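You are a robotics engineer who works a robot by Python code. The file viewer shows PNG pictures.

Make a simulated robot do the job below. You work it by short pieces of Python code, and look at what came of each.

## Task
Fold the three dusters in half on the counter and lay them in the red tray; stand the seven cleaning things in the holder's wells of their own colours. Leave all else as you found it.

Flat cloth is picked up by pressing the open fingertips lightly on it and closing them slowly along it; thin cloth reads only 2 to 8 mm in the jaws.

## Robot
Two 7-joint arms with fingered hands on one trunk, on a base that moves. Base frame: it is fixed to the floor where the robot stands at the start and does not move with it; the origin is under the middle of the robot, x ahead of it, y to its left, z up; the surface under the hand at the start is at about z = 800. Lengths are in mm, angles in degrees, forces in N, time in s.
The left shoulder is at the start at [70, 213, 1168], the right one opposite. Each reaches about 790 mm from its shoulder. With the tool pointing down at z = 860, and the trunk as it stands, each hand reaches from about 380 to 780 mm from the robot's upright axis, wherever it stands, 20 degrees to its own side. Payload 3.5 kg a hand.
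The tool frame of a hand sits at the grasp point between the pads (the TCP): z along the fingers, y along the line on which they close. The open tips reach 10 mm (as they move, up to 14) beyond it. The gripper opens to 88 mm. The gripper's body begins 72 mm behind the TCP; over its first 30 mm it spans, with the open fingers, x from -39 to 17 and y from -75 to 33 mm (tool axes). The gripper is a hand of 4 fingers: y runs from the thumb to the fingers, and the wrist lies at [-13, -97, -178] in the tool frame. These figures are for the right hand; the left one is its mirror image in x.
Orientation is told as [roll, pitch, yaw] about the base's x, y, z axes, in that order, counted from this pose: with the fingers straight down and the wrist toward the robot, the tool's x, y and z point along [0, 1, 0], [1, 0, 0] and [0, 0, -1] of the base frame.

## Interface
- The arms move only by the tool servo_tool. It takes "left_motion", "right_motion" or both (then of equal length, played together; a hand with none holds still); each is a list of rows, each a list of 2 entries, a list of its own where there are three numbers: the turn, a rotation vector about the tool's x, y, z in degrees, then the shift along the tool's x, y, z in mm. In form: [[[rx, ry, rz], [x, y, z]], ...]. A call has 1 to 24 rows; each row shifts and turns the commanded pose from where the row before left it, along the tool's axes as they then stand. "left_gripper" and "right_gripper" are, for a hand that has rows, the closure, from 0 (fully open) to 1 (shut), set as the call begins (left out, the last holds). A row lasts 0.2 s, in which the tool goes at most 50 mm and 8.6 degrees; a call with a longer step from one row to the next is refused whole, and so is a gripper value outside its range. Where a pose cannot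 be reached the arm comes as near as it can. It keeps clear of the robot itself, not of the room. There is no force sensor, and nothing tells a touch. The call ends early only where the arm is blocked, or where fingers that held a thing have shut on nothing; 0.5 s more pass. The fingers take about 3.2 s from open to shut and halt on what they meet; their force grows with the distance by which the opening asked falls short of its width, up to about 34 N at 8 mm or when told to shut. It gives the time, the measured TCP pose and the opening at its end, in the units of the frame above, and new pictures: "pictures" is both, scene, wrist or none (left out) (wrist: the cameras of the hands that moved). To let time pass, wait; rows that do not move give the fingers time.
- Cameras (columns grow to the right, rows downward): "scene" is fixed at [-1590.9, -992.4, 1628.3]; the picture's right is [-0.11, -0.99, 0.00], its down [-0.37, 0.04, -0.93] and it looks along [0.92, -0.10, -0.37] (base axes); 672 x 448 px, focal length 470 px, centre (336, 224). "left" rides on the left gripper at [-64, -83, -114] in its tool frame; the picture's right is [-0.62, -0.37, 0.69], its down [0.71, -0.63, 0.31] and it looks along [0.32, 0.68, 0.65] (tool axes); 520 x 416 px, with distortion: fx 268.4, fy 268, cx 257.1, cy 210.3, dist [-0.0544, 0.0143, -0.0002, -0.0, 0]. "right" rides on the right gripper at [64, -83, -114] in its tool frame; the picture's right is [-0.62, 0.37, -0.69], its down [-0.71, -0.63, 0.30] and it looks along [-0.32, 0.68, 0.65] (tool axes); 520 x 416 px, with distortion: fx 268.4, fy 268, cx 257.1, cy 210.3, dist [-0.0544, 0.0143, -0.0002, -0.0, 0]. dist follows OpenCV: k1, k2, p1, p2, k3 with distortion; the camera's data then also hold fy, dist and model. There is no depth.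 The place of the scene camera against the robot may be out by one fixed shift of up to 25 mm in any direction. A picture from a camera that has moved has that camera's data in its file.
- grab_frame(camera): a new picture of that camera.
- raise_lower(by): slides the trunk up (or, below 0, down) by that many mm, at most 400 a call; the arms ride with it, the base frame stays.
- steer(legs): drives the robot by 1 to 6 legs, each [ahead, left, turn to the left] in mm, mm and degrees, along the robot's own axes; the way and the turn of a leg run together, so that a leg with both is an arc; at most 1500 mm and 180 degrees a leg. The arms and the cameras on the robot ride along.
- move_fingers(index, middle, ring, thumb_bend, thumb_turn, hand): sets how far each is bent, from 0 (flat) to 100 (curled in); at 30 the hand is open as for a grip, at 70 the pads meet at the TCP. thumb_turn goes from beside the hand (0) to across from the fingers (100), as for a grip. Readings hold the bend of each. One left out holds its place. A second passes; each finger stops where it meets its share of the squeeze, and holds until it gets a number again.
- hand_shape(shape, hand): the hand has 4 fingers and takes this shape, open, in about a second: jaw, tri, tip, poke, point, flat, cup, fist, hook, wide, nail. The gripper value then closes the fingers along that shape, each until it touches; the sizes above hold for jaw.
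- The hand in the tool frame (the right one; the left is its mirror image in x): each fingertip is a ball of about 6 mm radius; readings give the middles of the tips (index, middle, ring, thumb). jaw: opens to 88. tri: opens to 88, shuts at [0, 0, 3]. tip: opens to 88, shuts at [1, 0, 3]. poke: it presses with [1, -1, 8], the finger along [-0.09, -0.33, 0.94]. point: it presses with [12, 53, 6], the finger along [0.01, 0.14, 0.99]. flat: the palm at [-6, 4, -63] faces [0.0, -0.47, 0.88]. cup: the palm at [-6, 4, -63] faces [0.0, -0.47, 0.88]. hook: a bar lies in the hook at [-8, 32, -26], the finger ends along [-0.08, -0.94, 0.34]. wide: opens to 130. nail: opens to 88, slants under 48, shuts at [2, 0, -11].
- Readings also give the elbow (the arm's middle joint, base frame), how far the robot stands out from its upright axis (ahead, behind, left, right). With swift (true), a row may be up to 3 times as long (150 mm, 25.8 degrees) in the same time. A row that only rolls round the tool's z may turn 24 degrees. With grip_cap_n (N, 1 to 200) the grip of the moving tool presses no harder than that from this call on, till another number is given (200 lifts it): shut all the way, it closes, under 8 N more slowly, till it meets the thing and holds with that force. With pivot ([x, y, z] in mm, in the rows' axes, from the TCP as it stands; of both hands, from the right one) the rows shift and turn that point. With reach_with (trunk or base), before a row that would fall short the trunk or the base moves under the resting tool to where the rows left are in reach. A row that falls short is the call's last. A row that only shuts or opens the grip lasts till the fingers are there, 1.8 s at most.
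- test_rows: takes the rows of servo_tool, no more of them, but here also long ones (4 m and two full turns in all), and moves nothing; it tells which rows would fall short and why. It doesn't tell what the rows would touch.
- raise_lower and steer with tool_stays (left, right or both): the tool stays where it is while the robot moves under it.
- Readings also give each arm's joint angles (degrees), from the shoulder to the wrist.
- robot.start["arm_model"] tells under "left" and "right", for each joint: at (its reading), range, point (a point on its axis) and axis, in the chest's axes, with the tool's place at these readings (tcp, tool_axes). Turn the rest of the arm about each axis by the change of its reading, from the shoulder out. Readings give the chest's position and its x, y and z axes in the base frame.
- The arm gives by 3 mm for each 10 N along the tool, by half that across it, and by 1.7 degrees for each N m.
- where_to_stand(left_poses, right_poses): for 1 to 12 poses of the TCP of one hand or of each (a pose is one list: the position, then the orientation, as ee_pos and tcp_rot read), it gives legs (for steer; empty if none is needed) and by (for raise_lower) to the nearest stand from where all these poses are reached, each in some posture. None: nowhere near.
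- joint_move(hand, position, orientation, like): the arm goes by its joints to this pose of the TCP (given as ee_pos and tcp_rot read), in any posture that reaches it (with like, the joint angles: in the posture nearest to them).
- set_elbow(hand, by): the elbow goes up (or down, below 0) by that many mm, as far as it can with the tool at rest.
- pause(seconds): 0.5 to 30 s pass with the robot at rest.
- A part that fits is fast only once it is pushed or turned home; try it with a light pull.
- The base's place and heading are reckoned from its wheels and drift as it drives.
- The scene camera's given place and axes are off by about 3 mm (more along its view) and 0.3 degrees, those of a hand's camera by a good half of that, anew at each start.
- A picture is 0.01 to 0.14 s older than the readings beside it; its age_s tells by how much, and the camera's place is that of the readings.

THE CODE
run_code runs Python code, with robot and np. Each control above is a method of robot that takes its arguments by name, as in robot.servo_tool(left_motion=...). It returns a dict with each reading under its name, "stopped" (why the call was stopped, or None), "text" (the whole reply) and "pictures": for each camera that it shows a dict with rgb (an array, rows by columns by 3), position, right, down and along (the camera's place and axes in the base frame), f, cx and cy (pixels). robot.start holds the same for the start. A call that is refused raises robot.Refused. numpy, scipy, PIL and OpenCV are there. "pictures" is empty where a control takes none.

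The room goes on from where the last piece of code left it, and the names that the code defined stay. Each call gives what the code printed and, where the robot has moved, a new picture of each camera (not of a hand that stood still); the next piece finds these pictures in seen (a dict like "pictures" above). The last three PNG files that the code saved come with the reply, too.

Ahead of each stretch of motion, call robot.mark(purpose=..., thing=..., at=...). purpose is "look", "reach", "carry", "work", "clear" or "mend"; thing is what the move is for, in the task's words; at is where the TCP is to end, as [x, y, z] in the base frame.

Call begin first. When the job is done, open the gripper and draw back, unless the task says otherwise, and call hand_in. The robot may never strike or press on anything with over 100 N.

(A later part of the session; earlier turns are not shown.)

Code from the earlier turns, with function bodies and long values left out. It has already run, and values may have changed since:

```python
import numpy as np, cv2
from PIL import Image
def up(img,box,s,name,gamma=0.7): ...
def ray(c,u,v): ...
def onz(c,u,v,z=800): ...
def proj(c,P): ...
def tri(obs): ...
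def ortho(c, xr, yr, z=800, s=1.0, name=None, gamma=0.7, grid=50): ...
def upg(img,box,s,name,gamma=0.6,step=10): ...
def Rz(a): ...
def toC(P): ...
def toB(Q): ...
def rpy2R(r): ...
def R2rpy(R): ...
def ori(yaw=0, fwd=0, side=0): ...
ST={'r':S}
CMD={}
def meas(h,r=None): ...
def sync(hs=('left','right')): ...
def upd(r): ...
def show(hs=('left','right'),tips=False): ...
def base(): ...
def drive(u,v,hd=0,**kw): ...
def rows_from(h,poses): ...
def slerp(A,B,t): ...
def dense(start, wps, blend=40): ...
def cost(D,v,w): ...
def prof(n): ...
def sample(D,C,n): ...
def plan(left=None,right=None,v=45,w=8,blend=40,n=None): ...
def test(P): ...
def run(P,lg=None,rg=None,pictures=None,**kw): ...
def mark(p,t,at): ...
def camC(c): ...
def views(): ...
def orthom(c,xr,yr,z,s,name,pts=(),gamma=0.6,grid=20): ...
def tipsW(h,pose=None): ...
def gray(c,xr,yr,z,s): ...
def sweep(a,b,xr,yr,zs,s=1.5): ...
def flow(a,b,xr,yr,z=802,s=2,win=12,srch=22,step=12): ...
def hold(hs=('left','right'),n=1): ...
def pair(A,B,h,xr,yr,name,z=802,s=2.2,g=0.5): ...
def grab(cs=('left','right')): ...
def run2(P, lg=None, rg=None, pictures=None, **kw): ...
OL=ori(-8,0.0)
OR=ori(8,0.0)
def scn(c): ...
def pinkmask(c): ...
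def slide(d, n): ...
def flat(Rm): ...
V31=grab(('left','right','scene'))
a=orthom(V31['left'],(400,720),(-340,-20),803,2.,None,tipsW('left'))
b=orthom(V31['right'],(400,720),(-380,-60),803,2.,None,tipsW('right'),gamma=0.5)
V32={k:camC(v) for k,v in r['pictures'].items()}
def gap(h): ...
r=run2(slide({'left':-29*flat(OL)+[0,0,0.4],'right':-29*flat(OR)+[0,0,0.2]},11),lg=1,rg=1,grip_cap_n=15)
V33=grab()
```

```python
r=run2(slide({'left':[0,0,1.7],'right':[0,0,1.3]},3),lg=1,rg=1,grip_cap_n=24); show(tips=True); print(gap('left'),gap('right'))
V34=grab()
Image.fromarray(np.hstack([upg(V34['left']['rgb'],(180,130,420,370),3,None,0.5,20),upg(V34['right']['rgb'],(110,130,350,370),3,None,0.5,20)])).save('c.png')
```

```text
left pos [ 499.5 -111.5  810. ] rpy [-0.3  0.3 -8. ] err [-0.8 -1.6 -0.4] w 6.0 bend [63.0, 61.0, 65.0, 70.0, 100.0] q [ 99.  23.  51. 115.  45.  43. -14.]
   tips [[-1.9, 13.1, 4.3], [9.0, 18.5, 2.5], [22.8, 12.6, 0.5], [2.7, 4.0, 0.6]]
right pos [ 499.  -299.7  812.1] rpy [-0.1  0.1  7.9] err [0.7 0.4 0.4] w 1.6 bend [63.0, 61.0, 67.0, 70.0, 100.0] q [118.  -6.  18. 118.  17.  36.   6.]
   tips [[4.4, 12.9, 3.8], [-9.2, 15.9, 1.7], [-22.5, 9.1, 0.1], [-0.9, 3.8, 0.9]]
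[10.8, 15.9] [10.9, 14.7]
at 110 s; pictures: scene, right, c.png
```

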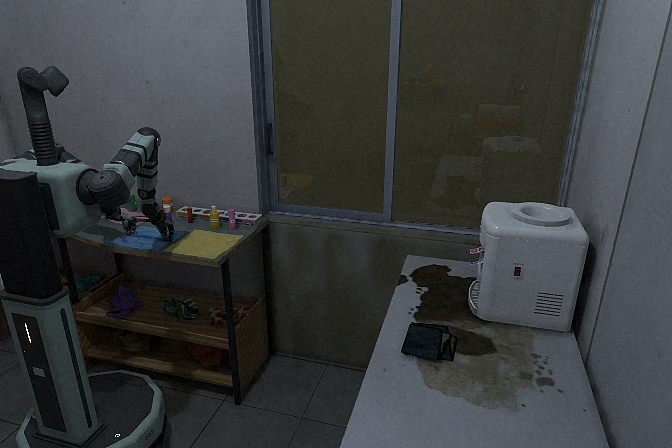

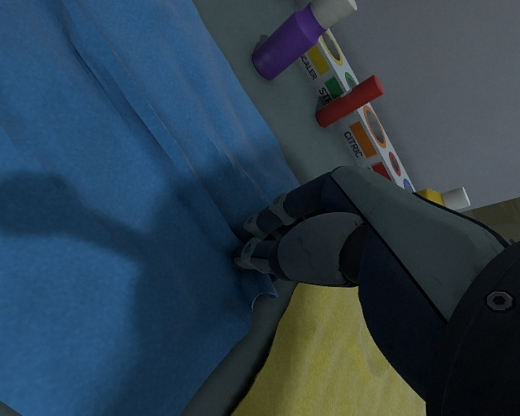

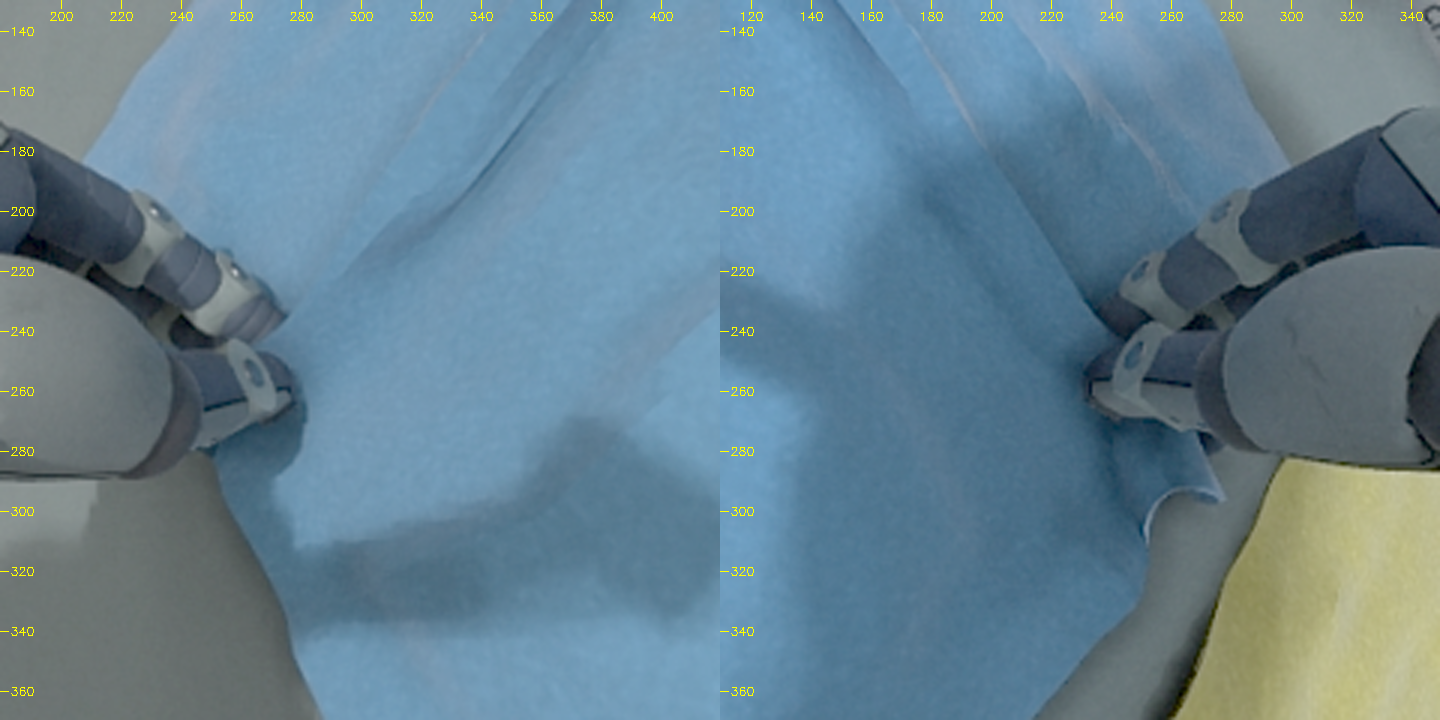

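```python
mark('work','blue duster',[500,-110,850])
r=run2(plan(left=[([500,-110,850],OL)],right=[([499,-299,852],OR)],v=12)); show(tips=True); print(gap('left'),gap('right'))
V35=grab(('left','right','scene'))
upg(V35['scene']['rgb'],(100,200,200,260),11,'c.png')
```

```text
left pos [ 499.6 -110.6  849.3] rpy [-0.2  0.  -8.2] err [-0.4 -0.6 -0.7] w 5.2 bend [62.0, 61.0, 66.0, 70.0, 100.0] q [105.  24.  53. 120.  51.  39.  -9.]
   tips [[-0.3, 13.2, 4.8], [10.0, 16.8, 2.4], [22.3, 10.7, 0.2], [4.0, 3.9, 1.5]]
right pos [ 498.2 -297.9  851.1] rpy [0.1 0.2 7.9] err [-0.8  1.1 -0.9] w 1.0 bend [62.0, 61.0, 67.0, 70.0, 100.0] q [125.  -5.  20. 122.  18.  32.   7.]
   tips [[5.6, 13.4, 4.2], [-9.2, 15.9, 1.7], [-22.5, 9.1, 0.1], [-0.9, 3.8, 0.9]]
[10.8, 14.3] [12.1, 14.7]
at 111 s; pictures: scene, right, left, c.png
```

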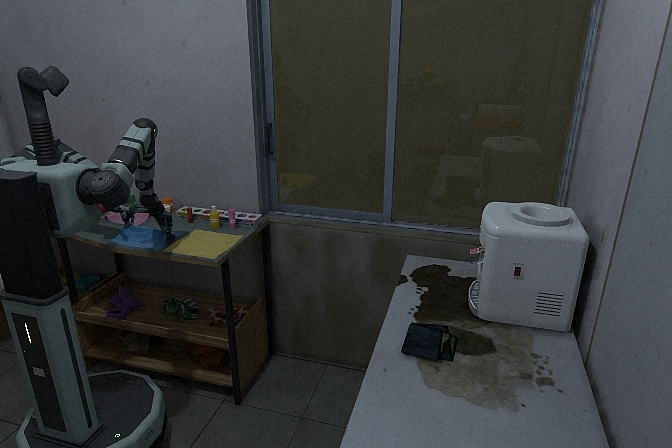

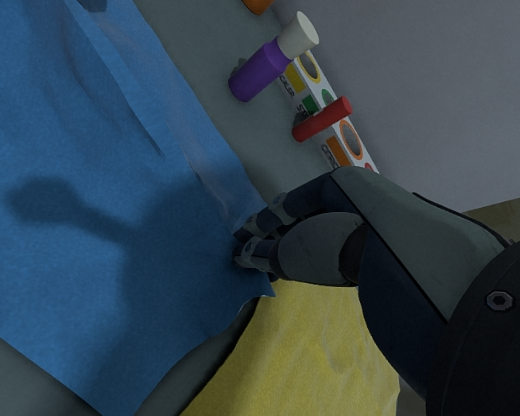

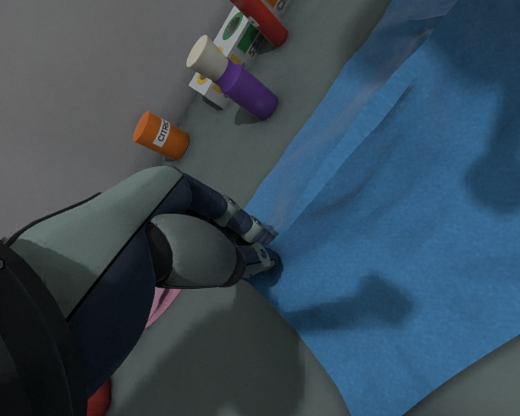

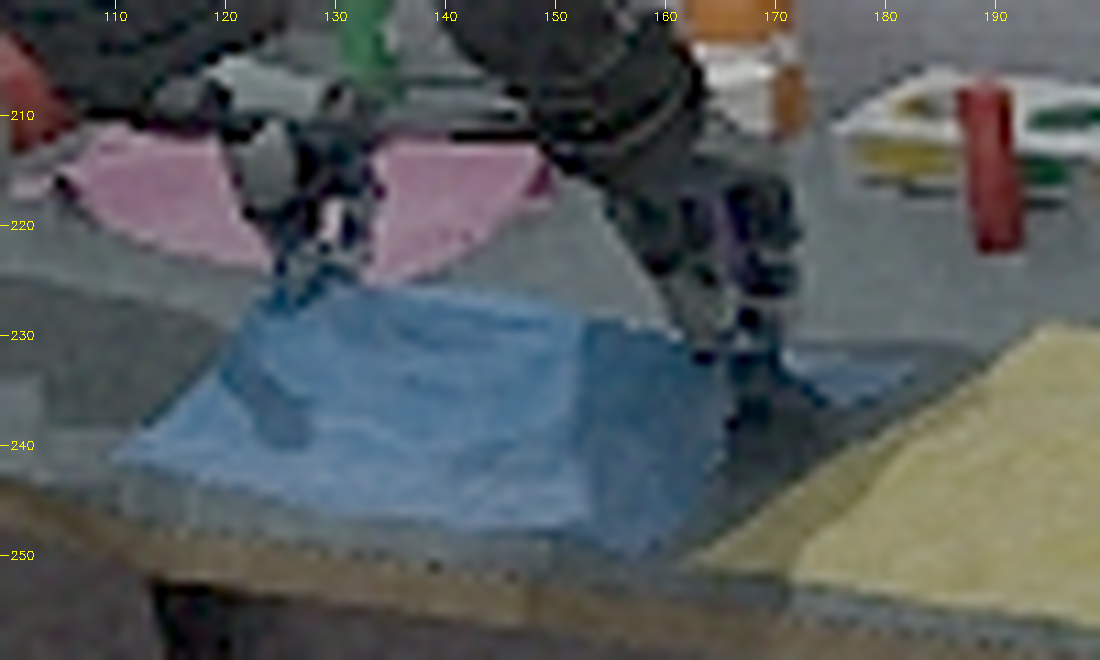

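```python
mark('work','blue duster',[478,-110,942])
r=run2(plan(left=[([498,-110,905],OL),([478,-110,942],OL)],right=[([497,-299,907],OR),([478,-299,944],OR)],v=20,blend=20)); show(tips=True); print(gap('left'),gap('right'))
V36=grab(('left','right','scene'))
upg(V36['scene']['rgb'],(100,190,200,260),11,'c.png')
```

```text
left pos [ 477.3 -110.1  941.6] rpy [-0.1  0.  -8.2] err [-0.7 -0.1 -0.4] w 5.2 bend [62.0, 61.0, 66.0, 70.0, 100.0] q [119.  25.  60. 131.  63.  27.   3.]
   tips [[-0.3, 13.2, 4.8], [10.0, 16.8, 2.4], [22.3, 10.7, 0.2], [4.0, 3.9, 1.5]]
right pos [ 477.7 -297.2  943.4] rpy [0.3 0.1 8.1] err [-0.3  1.8 -0.6] w 1.0 bend [62.0, 61.0, 67.0, 70.0, 100.0] q [144.  -1.  24. 132.  19.  23.  10.]
   tips [[5.6, 13.4, 4.2], [-9.2, 15.9, 1.7], [-22.5, 9.1, 0.1], [-0.9, 3.8, 0.9]]
[10.8, 14.3] [12.1, 14.7]
at 114 s; pictures: scene, right, left, c.png
```

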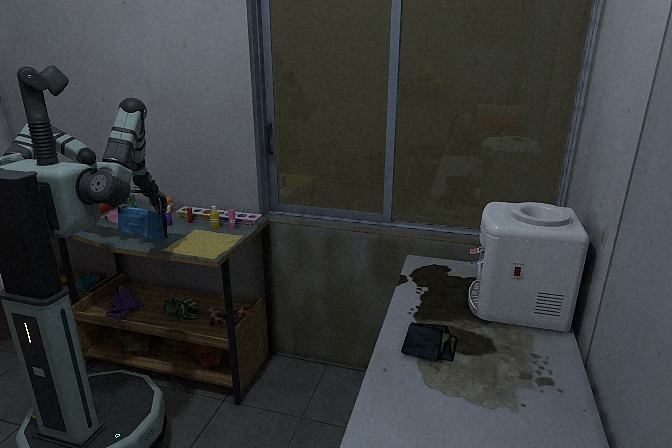

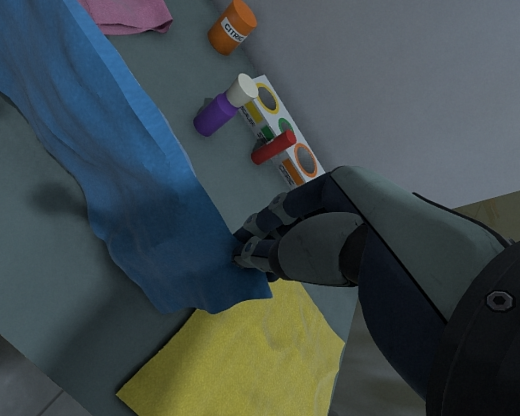

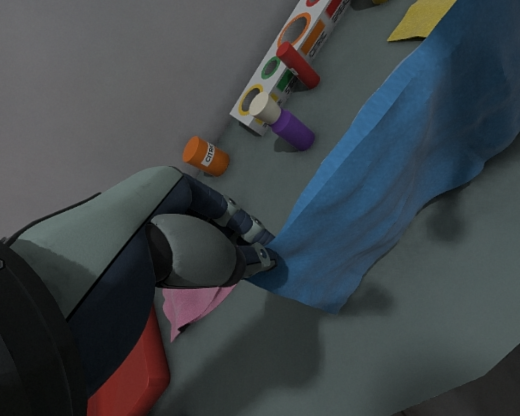

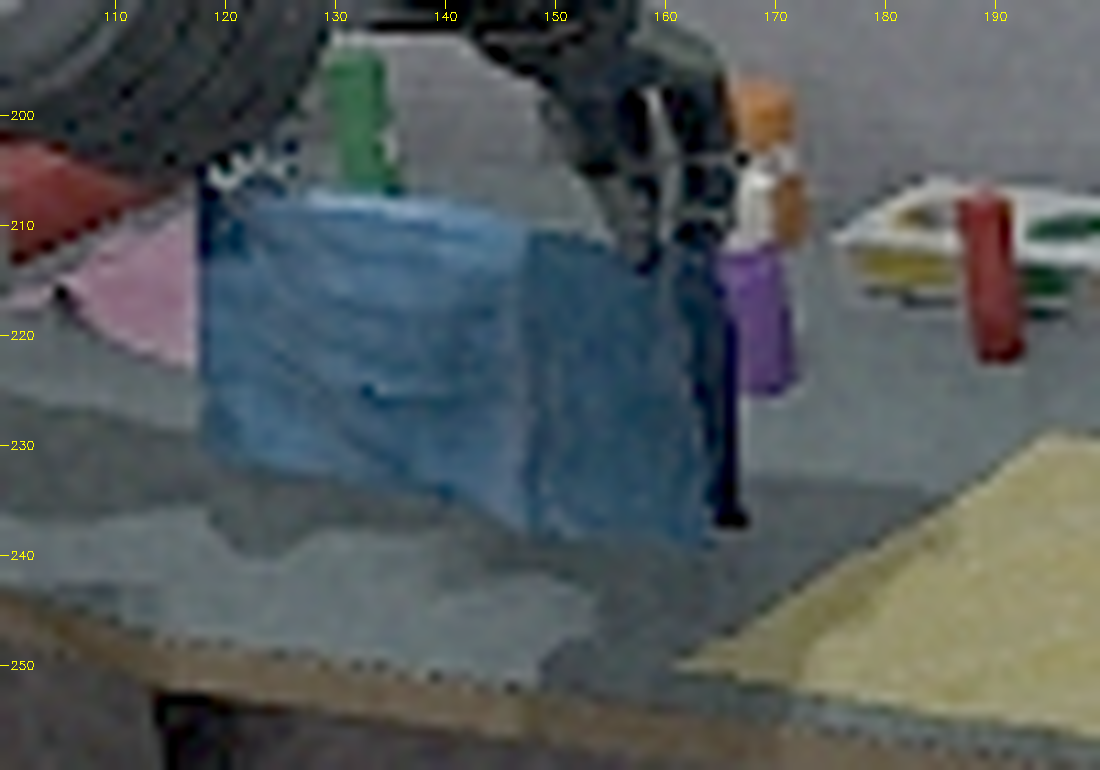

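```python
mark('work','blue duster',[600,-110,826])
r=run2(plan(left=[([508,-110,912],OL),([566,-110,872],ori(-8,-3)),([600,-110,826],ori(-8,-5))],right=[([508,-299,914],OR),([566,-299,874],ori(8,-3)),([600,-299,828],ori(8,-5))],v=18,blend=25)); show(); print(gap('left'),gap('right'))
V37=grab(('left','right','scene'))
upg(V37['scene']['rgb'],(110,200,200,250),12,'c.png')
a=orthom(V37['left'],(450,680),(-340,-50),806,2.2,None);b=orthom(V37['right'],(450,680),(-370,-80),806,2.2,None,gamma=0.5)
Image.fromarray(np.hstack([a,b])).save('a.png')
```

```text
left pos [ 600.2 -111.1  825.5] rpy [ 0.   5.1 -8.1] err [ 0.2 -1.1 -0.5] w 5.2 bend [62.0, 61.0, 66.0, 70.0, 100.0] q [ 99.  19.  53.  90.  41.  20. -29.]
right pos [ 600.9 -298.5  827.5] rpy [0.  4.9 7.9] err [ 0.9  0.5 -0.5] w 0.8 bend [62.0, 61.0, 67.0, 70.0, 100.0] q [115.  -3.  16.  93.  12.  10.  -3.]
[10.8, 14.3] [12.1, 14.7]
at 117 s; pictures: scene, right, left, c.png, a.png
```

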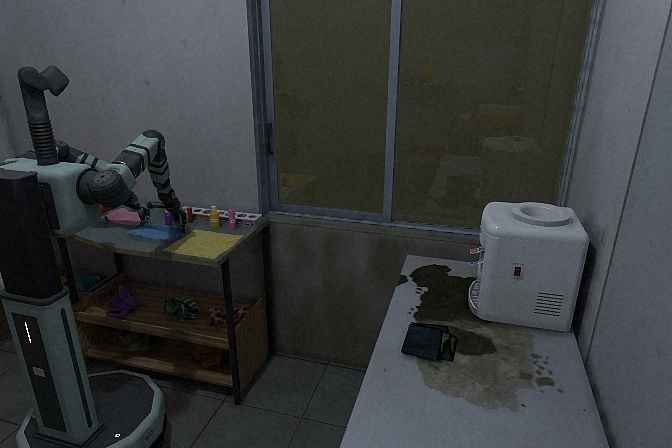

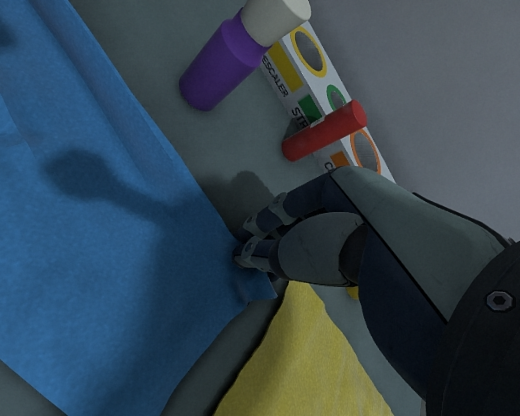

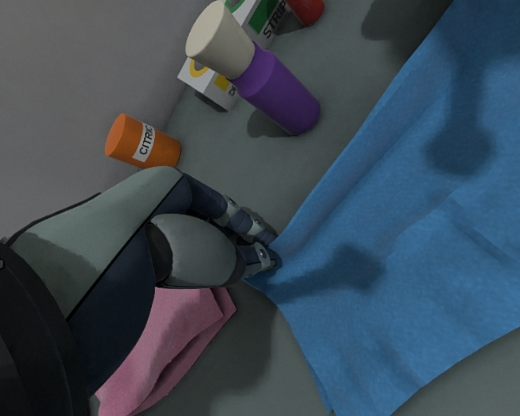

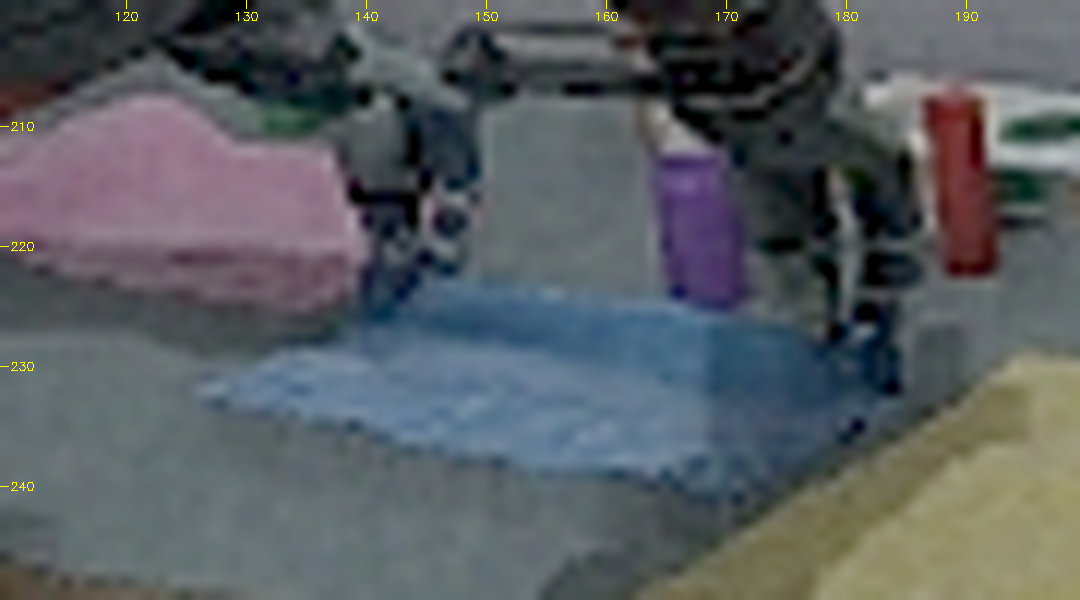

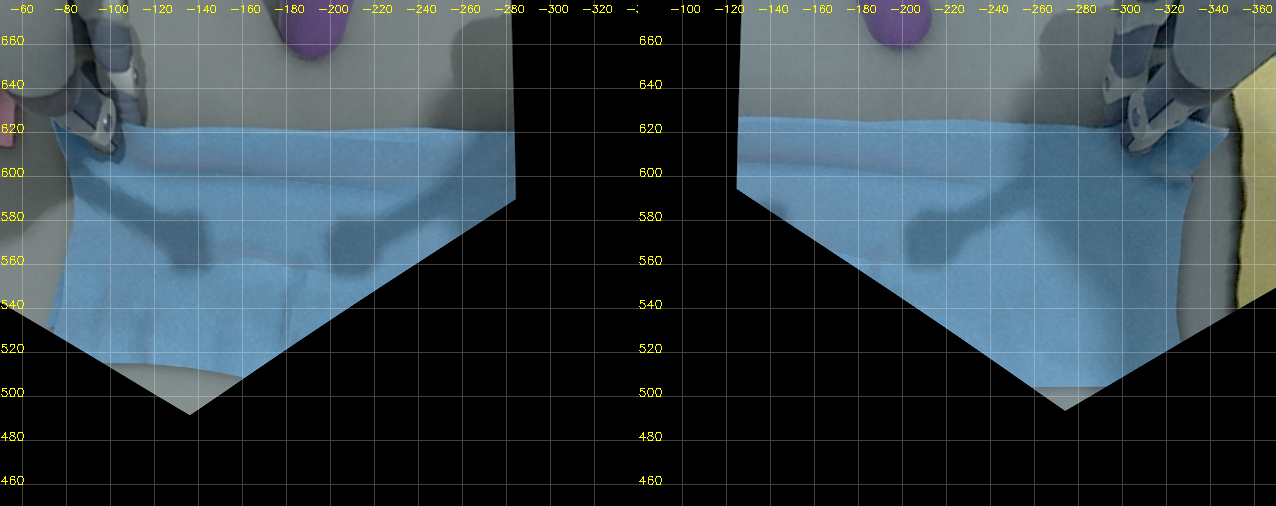

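```python
mark('clear','blue duster',[545,-112,880])
r=run2(slide({'left':[2,0,2],'right':[2,0,2]},4),lg=0.34,rg=0.34)
r=run2(plan(left=[([600,-110,865],ori(-8,-3)),([545,-112,880],OL)],right=[([600,-298,865],ori(8,-3)),([545,-294,880],OR)],v=25,blend=25)); show()
V38=grab(('left','right','scene'))
upg(V38['scene']['rgb'],(110,200,200,250),12,'c.png')
a=orthom(V38['left'],(450,680),(-350,-50),806,2.2,None);b=orthom(V38['right'],(450,680),(-370,-70),806,2.2,None,gamma=0.5)
Image.fromarray(np.hstack([a,b])).save('a.png')
```

```text
left pos [ 545.2 -111.2  880.1] rpy [ 0.   0.2 -8. ] err [0.2 0.8 0.1] w 59.8 bend [43.0, 44.0, 44.0, 43.0, 99.0] q [108.  24.  56. 112.  50.  30. -16.]
right pos [ 545.4 -294.2  880. ] rpy [ 0.1 -0.1  8. ] err [ 0.4 -0.2  0. ] w 57.6 bend [43.0, 44.0, 44.0, 44.0, 99.0] q [128.  -3.  19. 114.  16.  22.   3.]
at 120 s; pictures: scene, right, left, c.png, a.png
```

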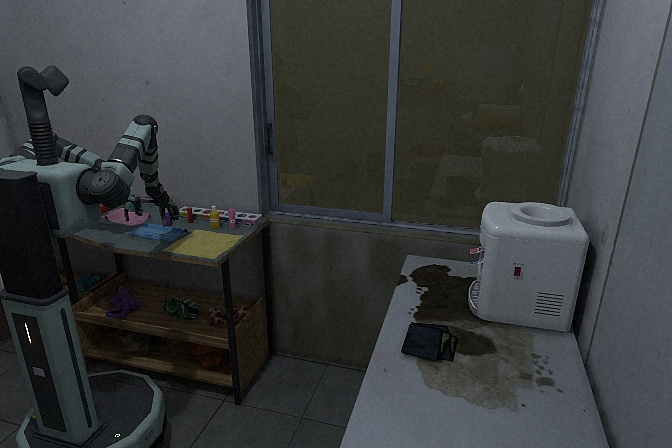

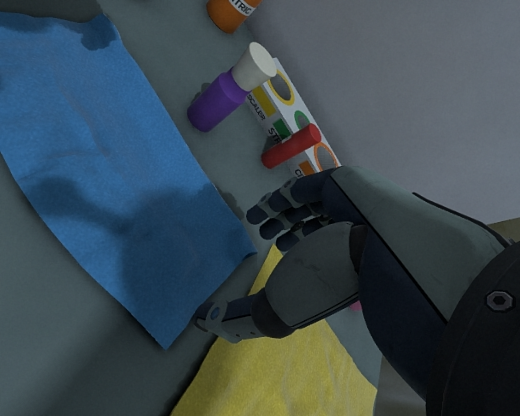

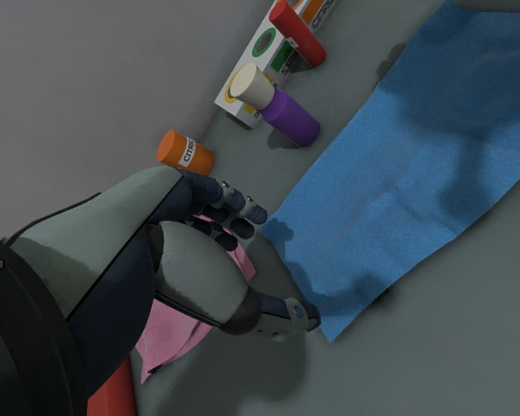

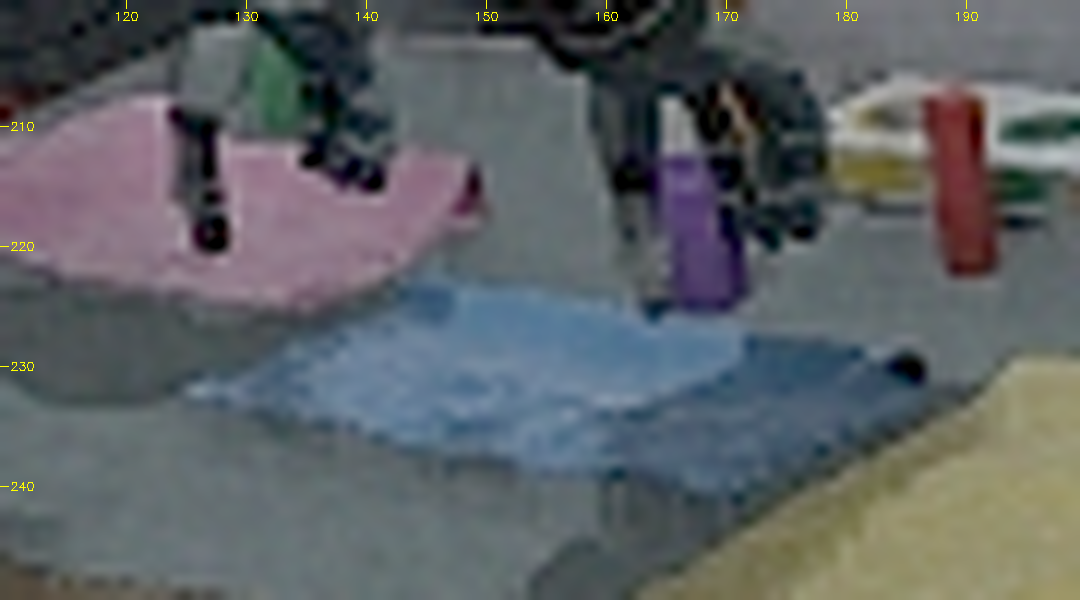

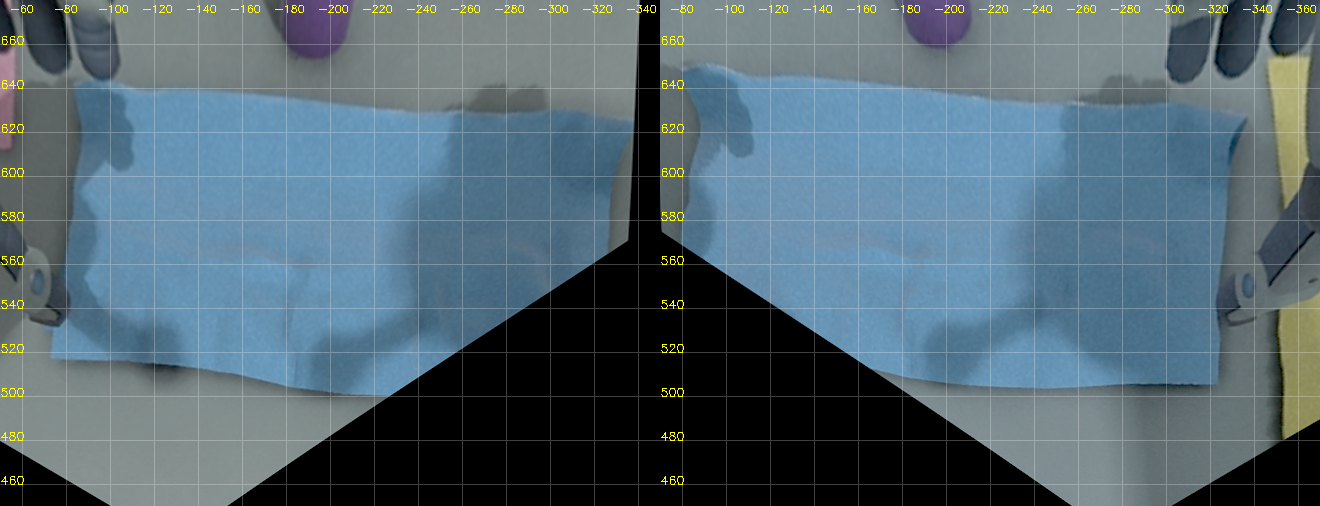

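```python
mark('reach','yellow duster',[545,-380,880])
r=drive(38,-469,0); show()
V39=grab(('left','right','scene'))
a=orthom(V39['left'],(400,720),(-620,-300),803,2.,None,tipsW('left'));b=orthom(V39['right'],(400,720),(-650,-330),803,2.,None,tipsW('right'),gamma=0.5)
Image.fromarray(np.hstack([a,b])).save('a.png')
```

```text
base [  37.5 -461.     0.2]
left pos [ 540.8 -368.7  880.2] rpy [ 0.   0.2 -7.7] err [0. 0. 0.] w 59.8 bend [43.0, 44.0, 44.0, 43.0, 99.0] q [108.  24.  56. 112.  50.  30. -16.]
right pos [ 542.2 -550.9  879.4] rpy [0.1 0.  8.4] err [0. 0. 0.] w 57.6 bend [43.0, 44.0, 44.0, 44.0, 99.0] q [128.  -3.  19. 114.  16.  22.   3.]
at 123 s; pictures: scene, right, left, a.png
```

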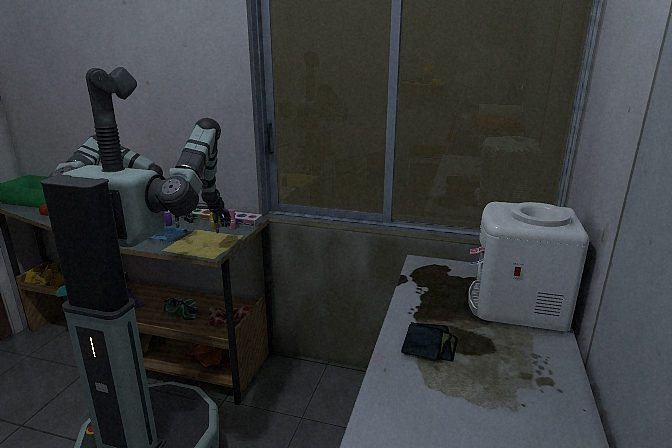

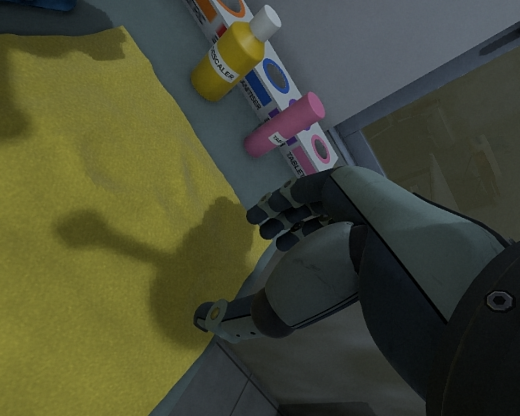

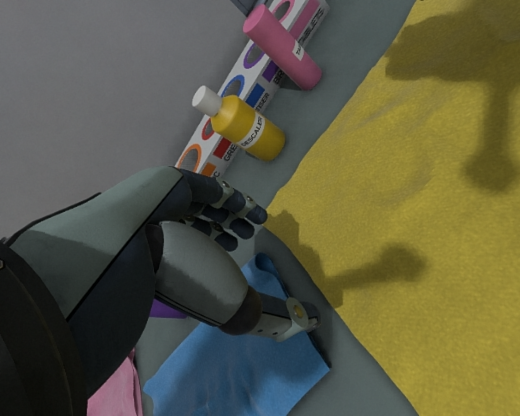

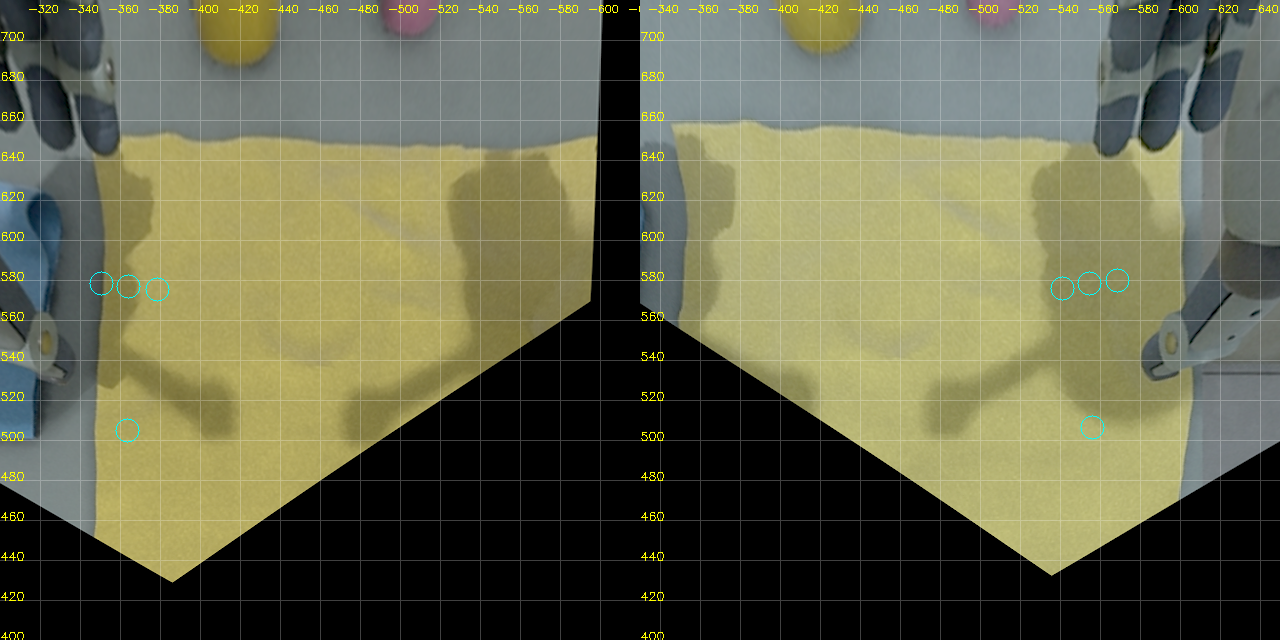

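```python
mark('reach','yellow duster',[529,-383,809])
r=run2(plan(left=[([530,-383,835],OL),([529,-383,808.5],OL)],right=[([527,-565,836],OR),([526,-565,810.3],OR)],v=16,blend=10),pictures='wrist'); show(tips=True)
V40={k:camC(v) for k,v in r['pictures'].items()}
e=[meas(h)[0][2]-CMD[h][0][2] for h in ('left','right')]
if max(e)<2 and min(e)>-0.3:
    mark('work','yellow duster',[500,-379,809])
    r=run2(slide({'left':-29*flat(OL)+[0,0,0.6],'right':-29*flat(OR)+[0,0,0.4]},11),lg=1,rg=1,grip_cap_n=24); show(tips=True); print(gap('left'),gap('right'))
    V41=grab()
    pair(V40,V41,'left',(390,690),(-610,-310),'a.png');pair(V40,V41,'right',(390,690),(-640,-340),'b.png')
```

```text
left pos [ 529.1 -382.9  809. ] rpy [ 0.2  0.  -8.1] err [0.1 0.1 0.5] w 59.6 bend [43.0, 44.0, 44.0, 43.0, 99.0] q [ 98.  19.  51. 107.  42.  38. -18.]
   tips [[-5.2, 35.4, 4.0], [9.3, 35.0, 3.4], [22.7, 34.9, 0.7], [0.1, -36.3, 3.2]]
right pos [ 525.4 -564.7  810.9] rpy [-0.  -0.1  7.9] err [-0.6  0.3  0.6] w 58.0 bend [43.0, 43.0, 44.0, 44.0, 99.0] q [116.  -4.  16. 112.  14.  32.   2.]
   tips [[4.7, 34.8, 3.4], [-9.3, 35.2, 2.6], [-23.1, 34.6, 0.0], [0.1, -36.4, 0.9]]
left pos [ 499.9 -378.4  810.1] rpy [ 0.2  0.  -8.1] err [-0.4  0.5  1. ] w 0.0 bend [70.0, 72.0, 72.0, 70.0, 100.0] q [ 98.  21.  52. 113.  46.  42. -14.]
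   tips [[-5.3, 1.7, 5.1], [8.9, -0.1, 2.6], [22.9, -0.6, 0.5], [0.3, -7.4, 3.4]]
right pos [ 496.8 -568.9  811.9] rpy [0.1 0.2 7.8] err [-0.5  0.2  1.2] w 0.0 bend [70.0, 58.0, 72.0, 70.0, 100.0] q [117.  -4.  16. 118.  15.  37.   4.]
   tips [[6.0, 2.0, 2.9], [-8.9, 20.3, 3.4], [-23.1, -1.7, 0.2], [-0.2, -6.0, 3.6]]
[10.8, 11.3] [10.1, 27.7]
at 128 s; pictures: scene, right, left, a.png, b.png
```

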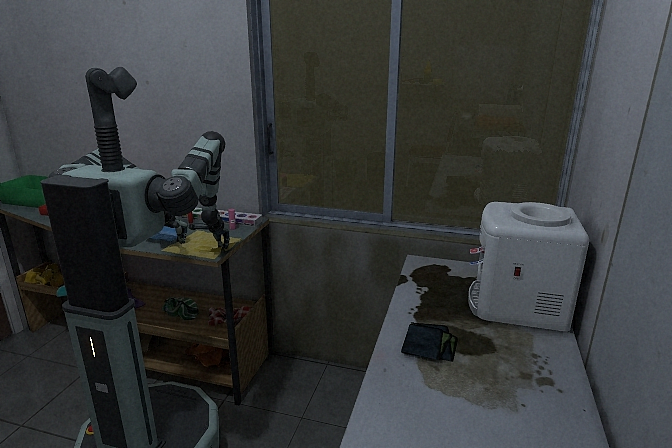

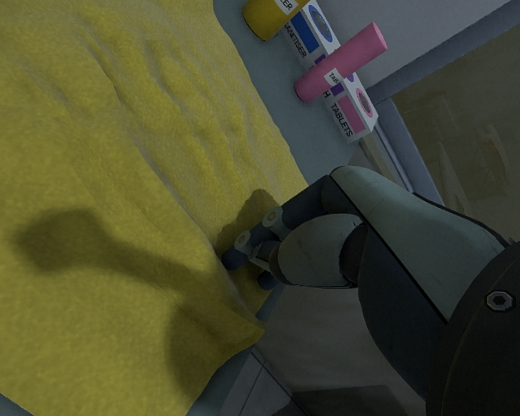

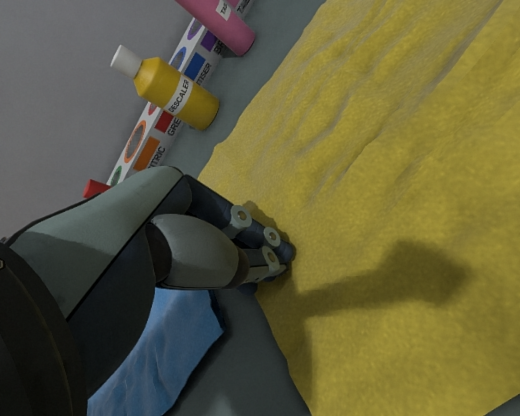

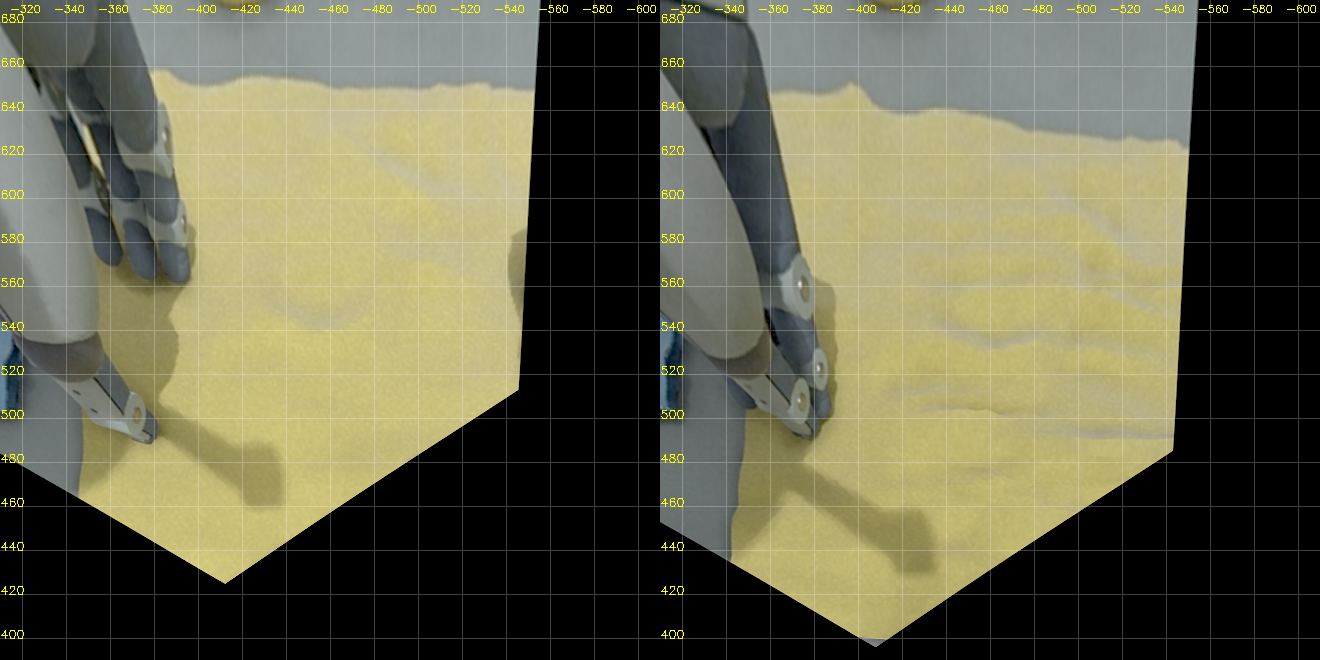

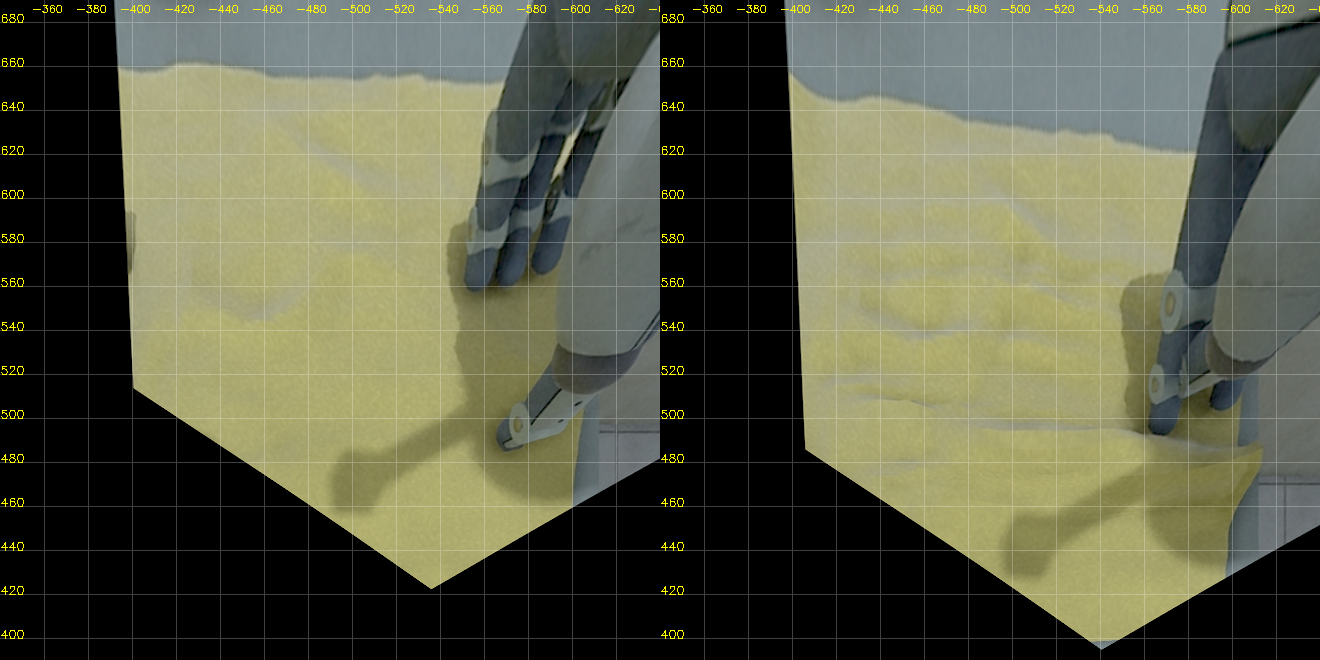

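```python
mark('mend','yellow duster',[527,-383,808])
r=run2(plan(left=[([502,-380,828],OL),([527,-383,826],OL)],right=[([497,-567,838],OR),([500,-565,834],OR)],v=8,blend=10,n=10),lg=0.34,rg=0.34,grip_cap_n=200)
r=run2(plan(left=[([527,-383,807.4],OL)],right=[([500,-565,809.8],OR)],v=9),pictures='wrist'); show(tips=True)
V42={k:camC(v) for k,v in r['pictures'].items()}
mark('work','yellow duster',[502,-379,809])
r=run2(slide({'left':-24*flat(OL),'right':[0,0,0]},9),lg=0.89,rg=0.89); show(tips=True); print(gap('left'),gap('right'))
V43=grab()
pair(V42,V43,'left',(390,690),(-610,-310),'a.png');pair(V42,V43,'right',(390,690),(-640,-340),'b.png')
```

```text
left pos [ 527.3 -382.4  809.1] rpy [ 0.2 -0.2 -8.1] err [0.3 0.6 1.7] w 57.2 bend [43.0, 44.0, 44.0, 44.0, 99.0] q [ 98.  20.  51. 107.  43.  39. -18.]
   tips [[-5.0, 34.7, 3.4], [9.2, 34.9, 3.0], [23.6, 35.1, 0.2], [0.7, -36.4, 2.3]]
right pos [ 500.4 -564.9  811.3] rpy [0.  0.1 7.8] err [0.4 0.1 1.5] w 59.6 bend [44.0, 43.0, 44.0, 42.0, 99.0] q [117.  -4.  16. 117.  15.  36.   4.]
   tips [[5.1, 35.3, 3.2], [-9.5, 35.0, 3.3], [-22.7, 34.7, 0.0], [0.4, -35.5, 2.9]]
left pos [ 505.  -379.9  810.5] rpy [ 0.1 -0.4 -8.1] err [ 1.8 -0.2  3.1] w 5.0 bend [70.0, 69.0, 70.0, 66.0, 100.0] q [ 98.  20.  51. 112.  45.  42. -14.]
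   tips [[-4.7, 6.7, 4.2], [9.4, 8.6, 2.1], [23.1, 4.8, -0.1], [-0.9, -7.7, 1.0]]
right pos [ 501.3 -565.   811.4] rpy [ 0.1 -0.1  7.8] err [1.3 0.  1.6] w 4.6 bend [67.0, 66.0, 70.0, 72.0, 100.0] q [117.  -4.  16. 117.  15.  36.   4.]
   tips [[6.3, 4.6, 4.0], [-9.1, 11.5, 2.2], [-23.5, 5.5, 1.4], [-0.5, 1.0, -1.3]]
[15.2, 19.3] [9.3, 14.0]
at 134 s; pictures: scene, right, left, a.png, b.png
```

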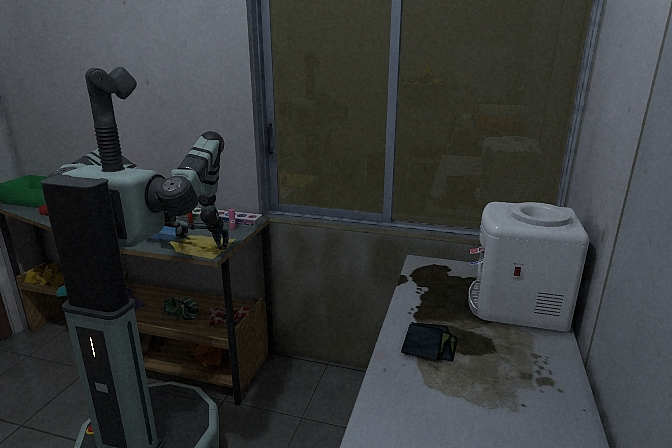

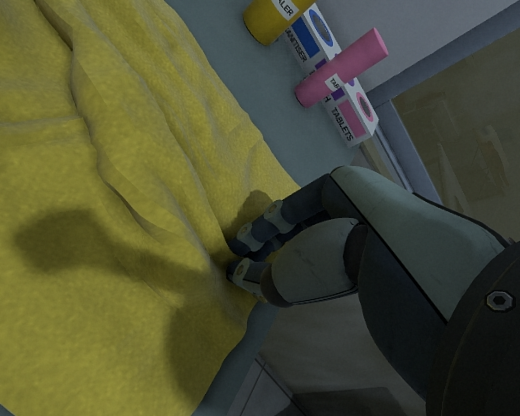

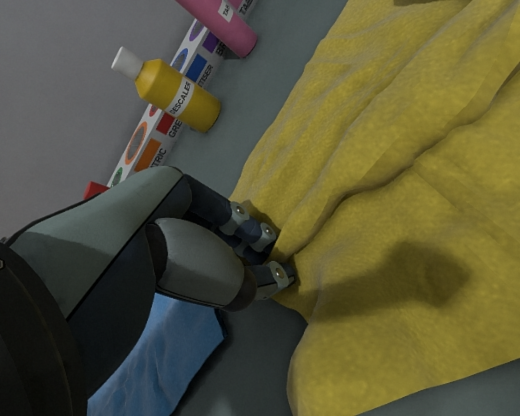

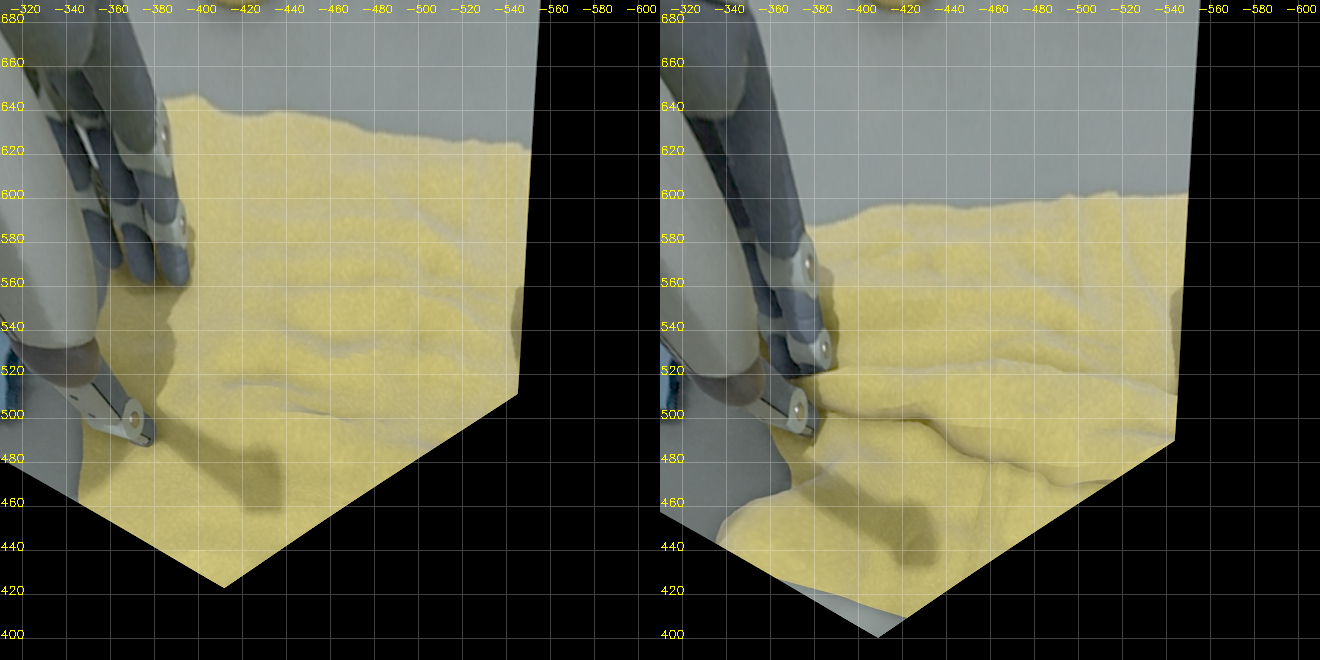

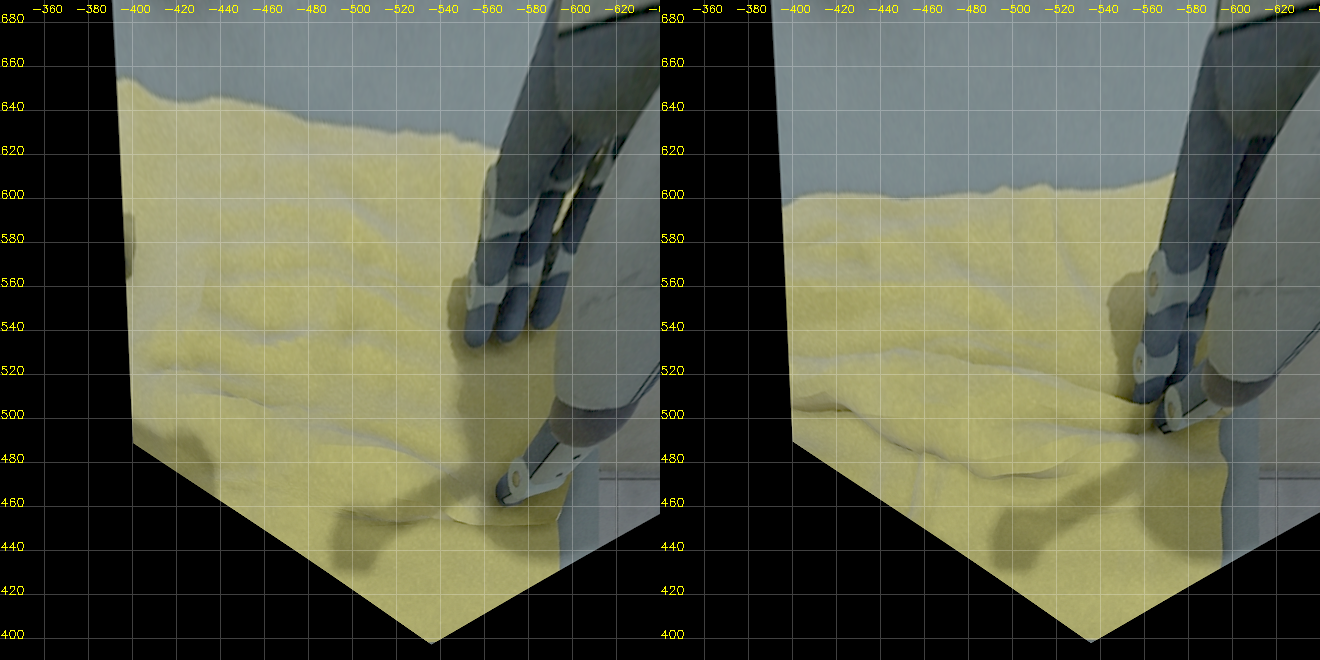

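```python
r=run2(slide({'left':[0,0,2.2],'right':[0,0,1.2]},2),lg=1,rg=1,grip_cap_n=15); print(gap('left'),gap('right'))
mark('work','yellow duster',[502,-381,850])
r=run2(plan(left=[([502,-381,850],OL)],right=[([500,-565,852],OR)],v=12)); show(tips=True); print(gap('left'),gap('right'))
V44=grab(('left','right','scene'))
upg(V44['scene']['rgb'],(150,200,250,265),11,'c.png')
```

```text
[12.9, 18.5] [10.9, 14.1]
left pos [ 502.6 -380.8  850.8] rpy [ 0.2  0.  -8.1] err [0.6 0.2 0.8] w 1.2 bend [70.0, 70.0, 71.0, 67.0, 100.0] q [104.  21.  55. 117.  52.  38.  -9.]
   tips [[-8.2, 3.0, 4.2], [9.0, 6.9, 3.5], [22.8, 4.8, -1.0], [-1.8, -8.5, 1.6]]
right pos [ 500.3 -564.3  851.6] rpy [0.2 0.1 7.8] err [ 0.3  0.7 -0.4] w 0.0 bend [70.0, 68.0, 71.0, 72.0, 100.0] q [125.  -3.  18. 121.  16.  33.   5.]
   tips [[4.3, 0.7, 3.0], [-9.4, 9.7, 1.6], [-23.6, -0.1, 1.7], [-4.1, -2.0, 1.1]]
[13.4, 18.9] [9.0, 12.9]
at 137 s; pictures: scene, right, left, c.png
```

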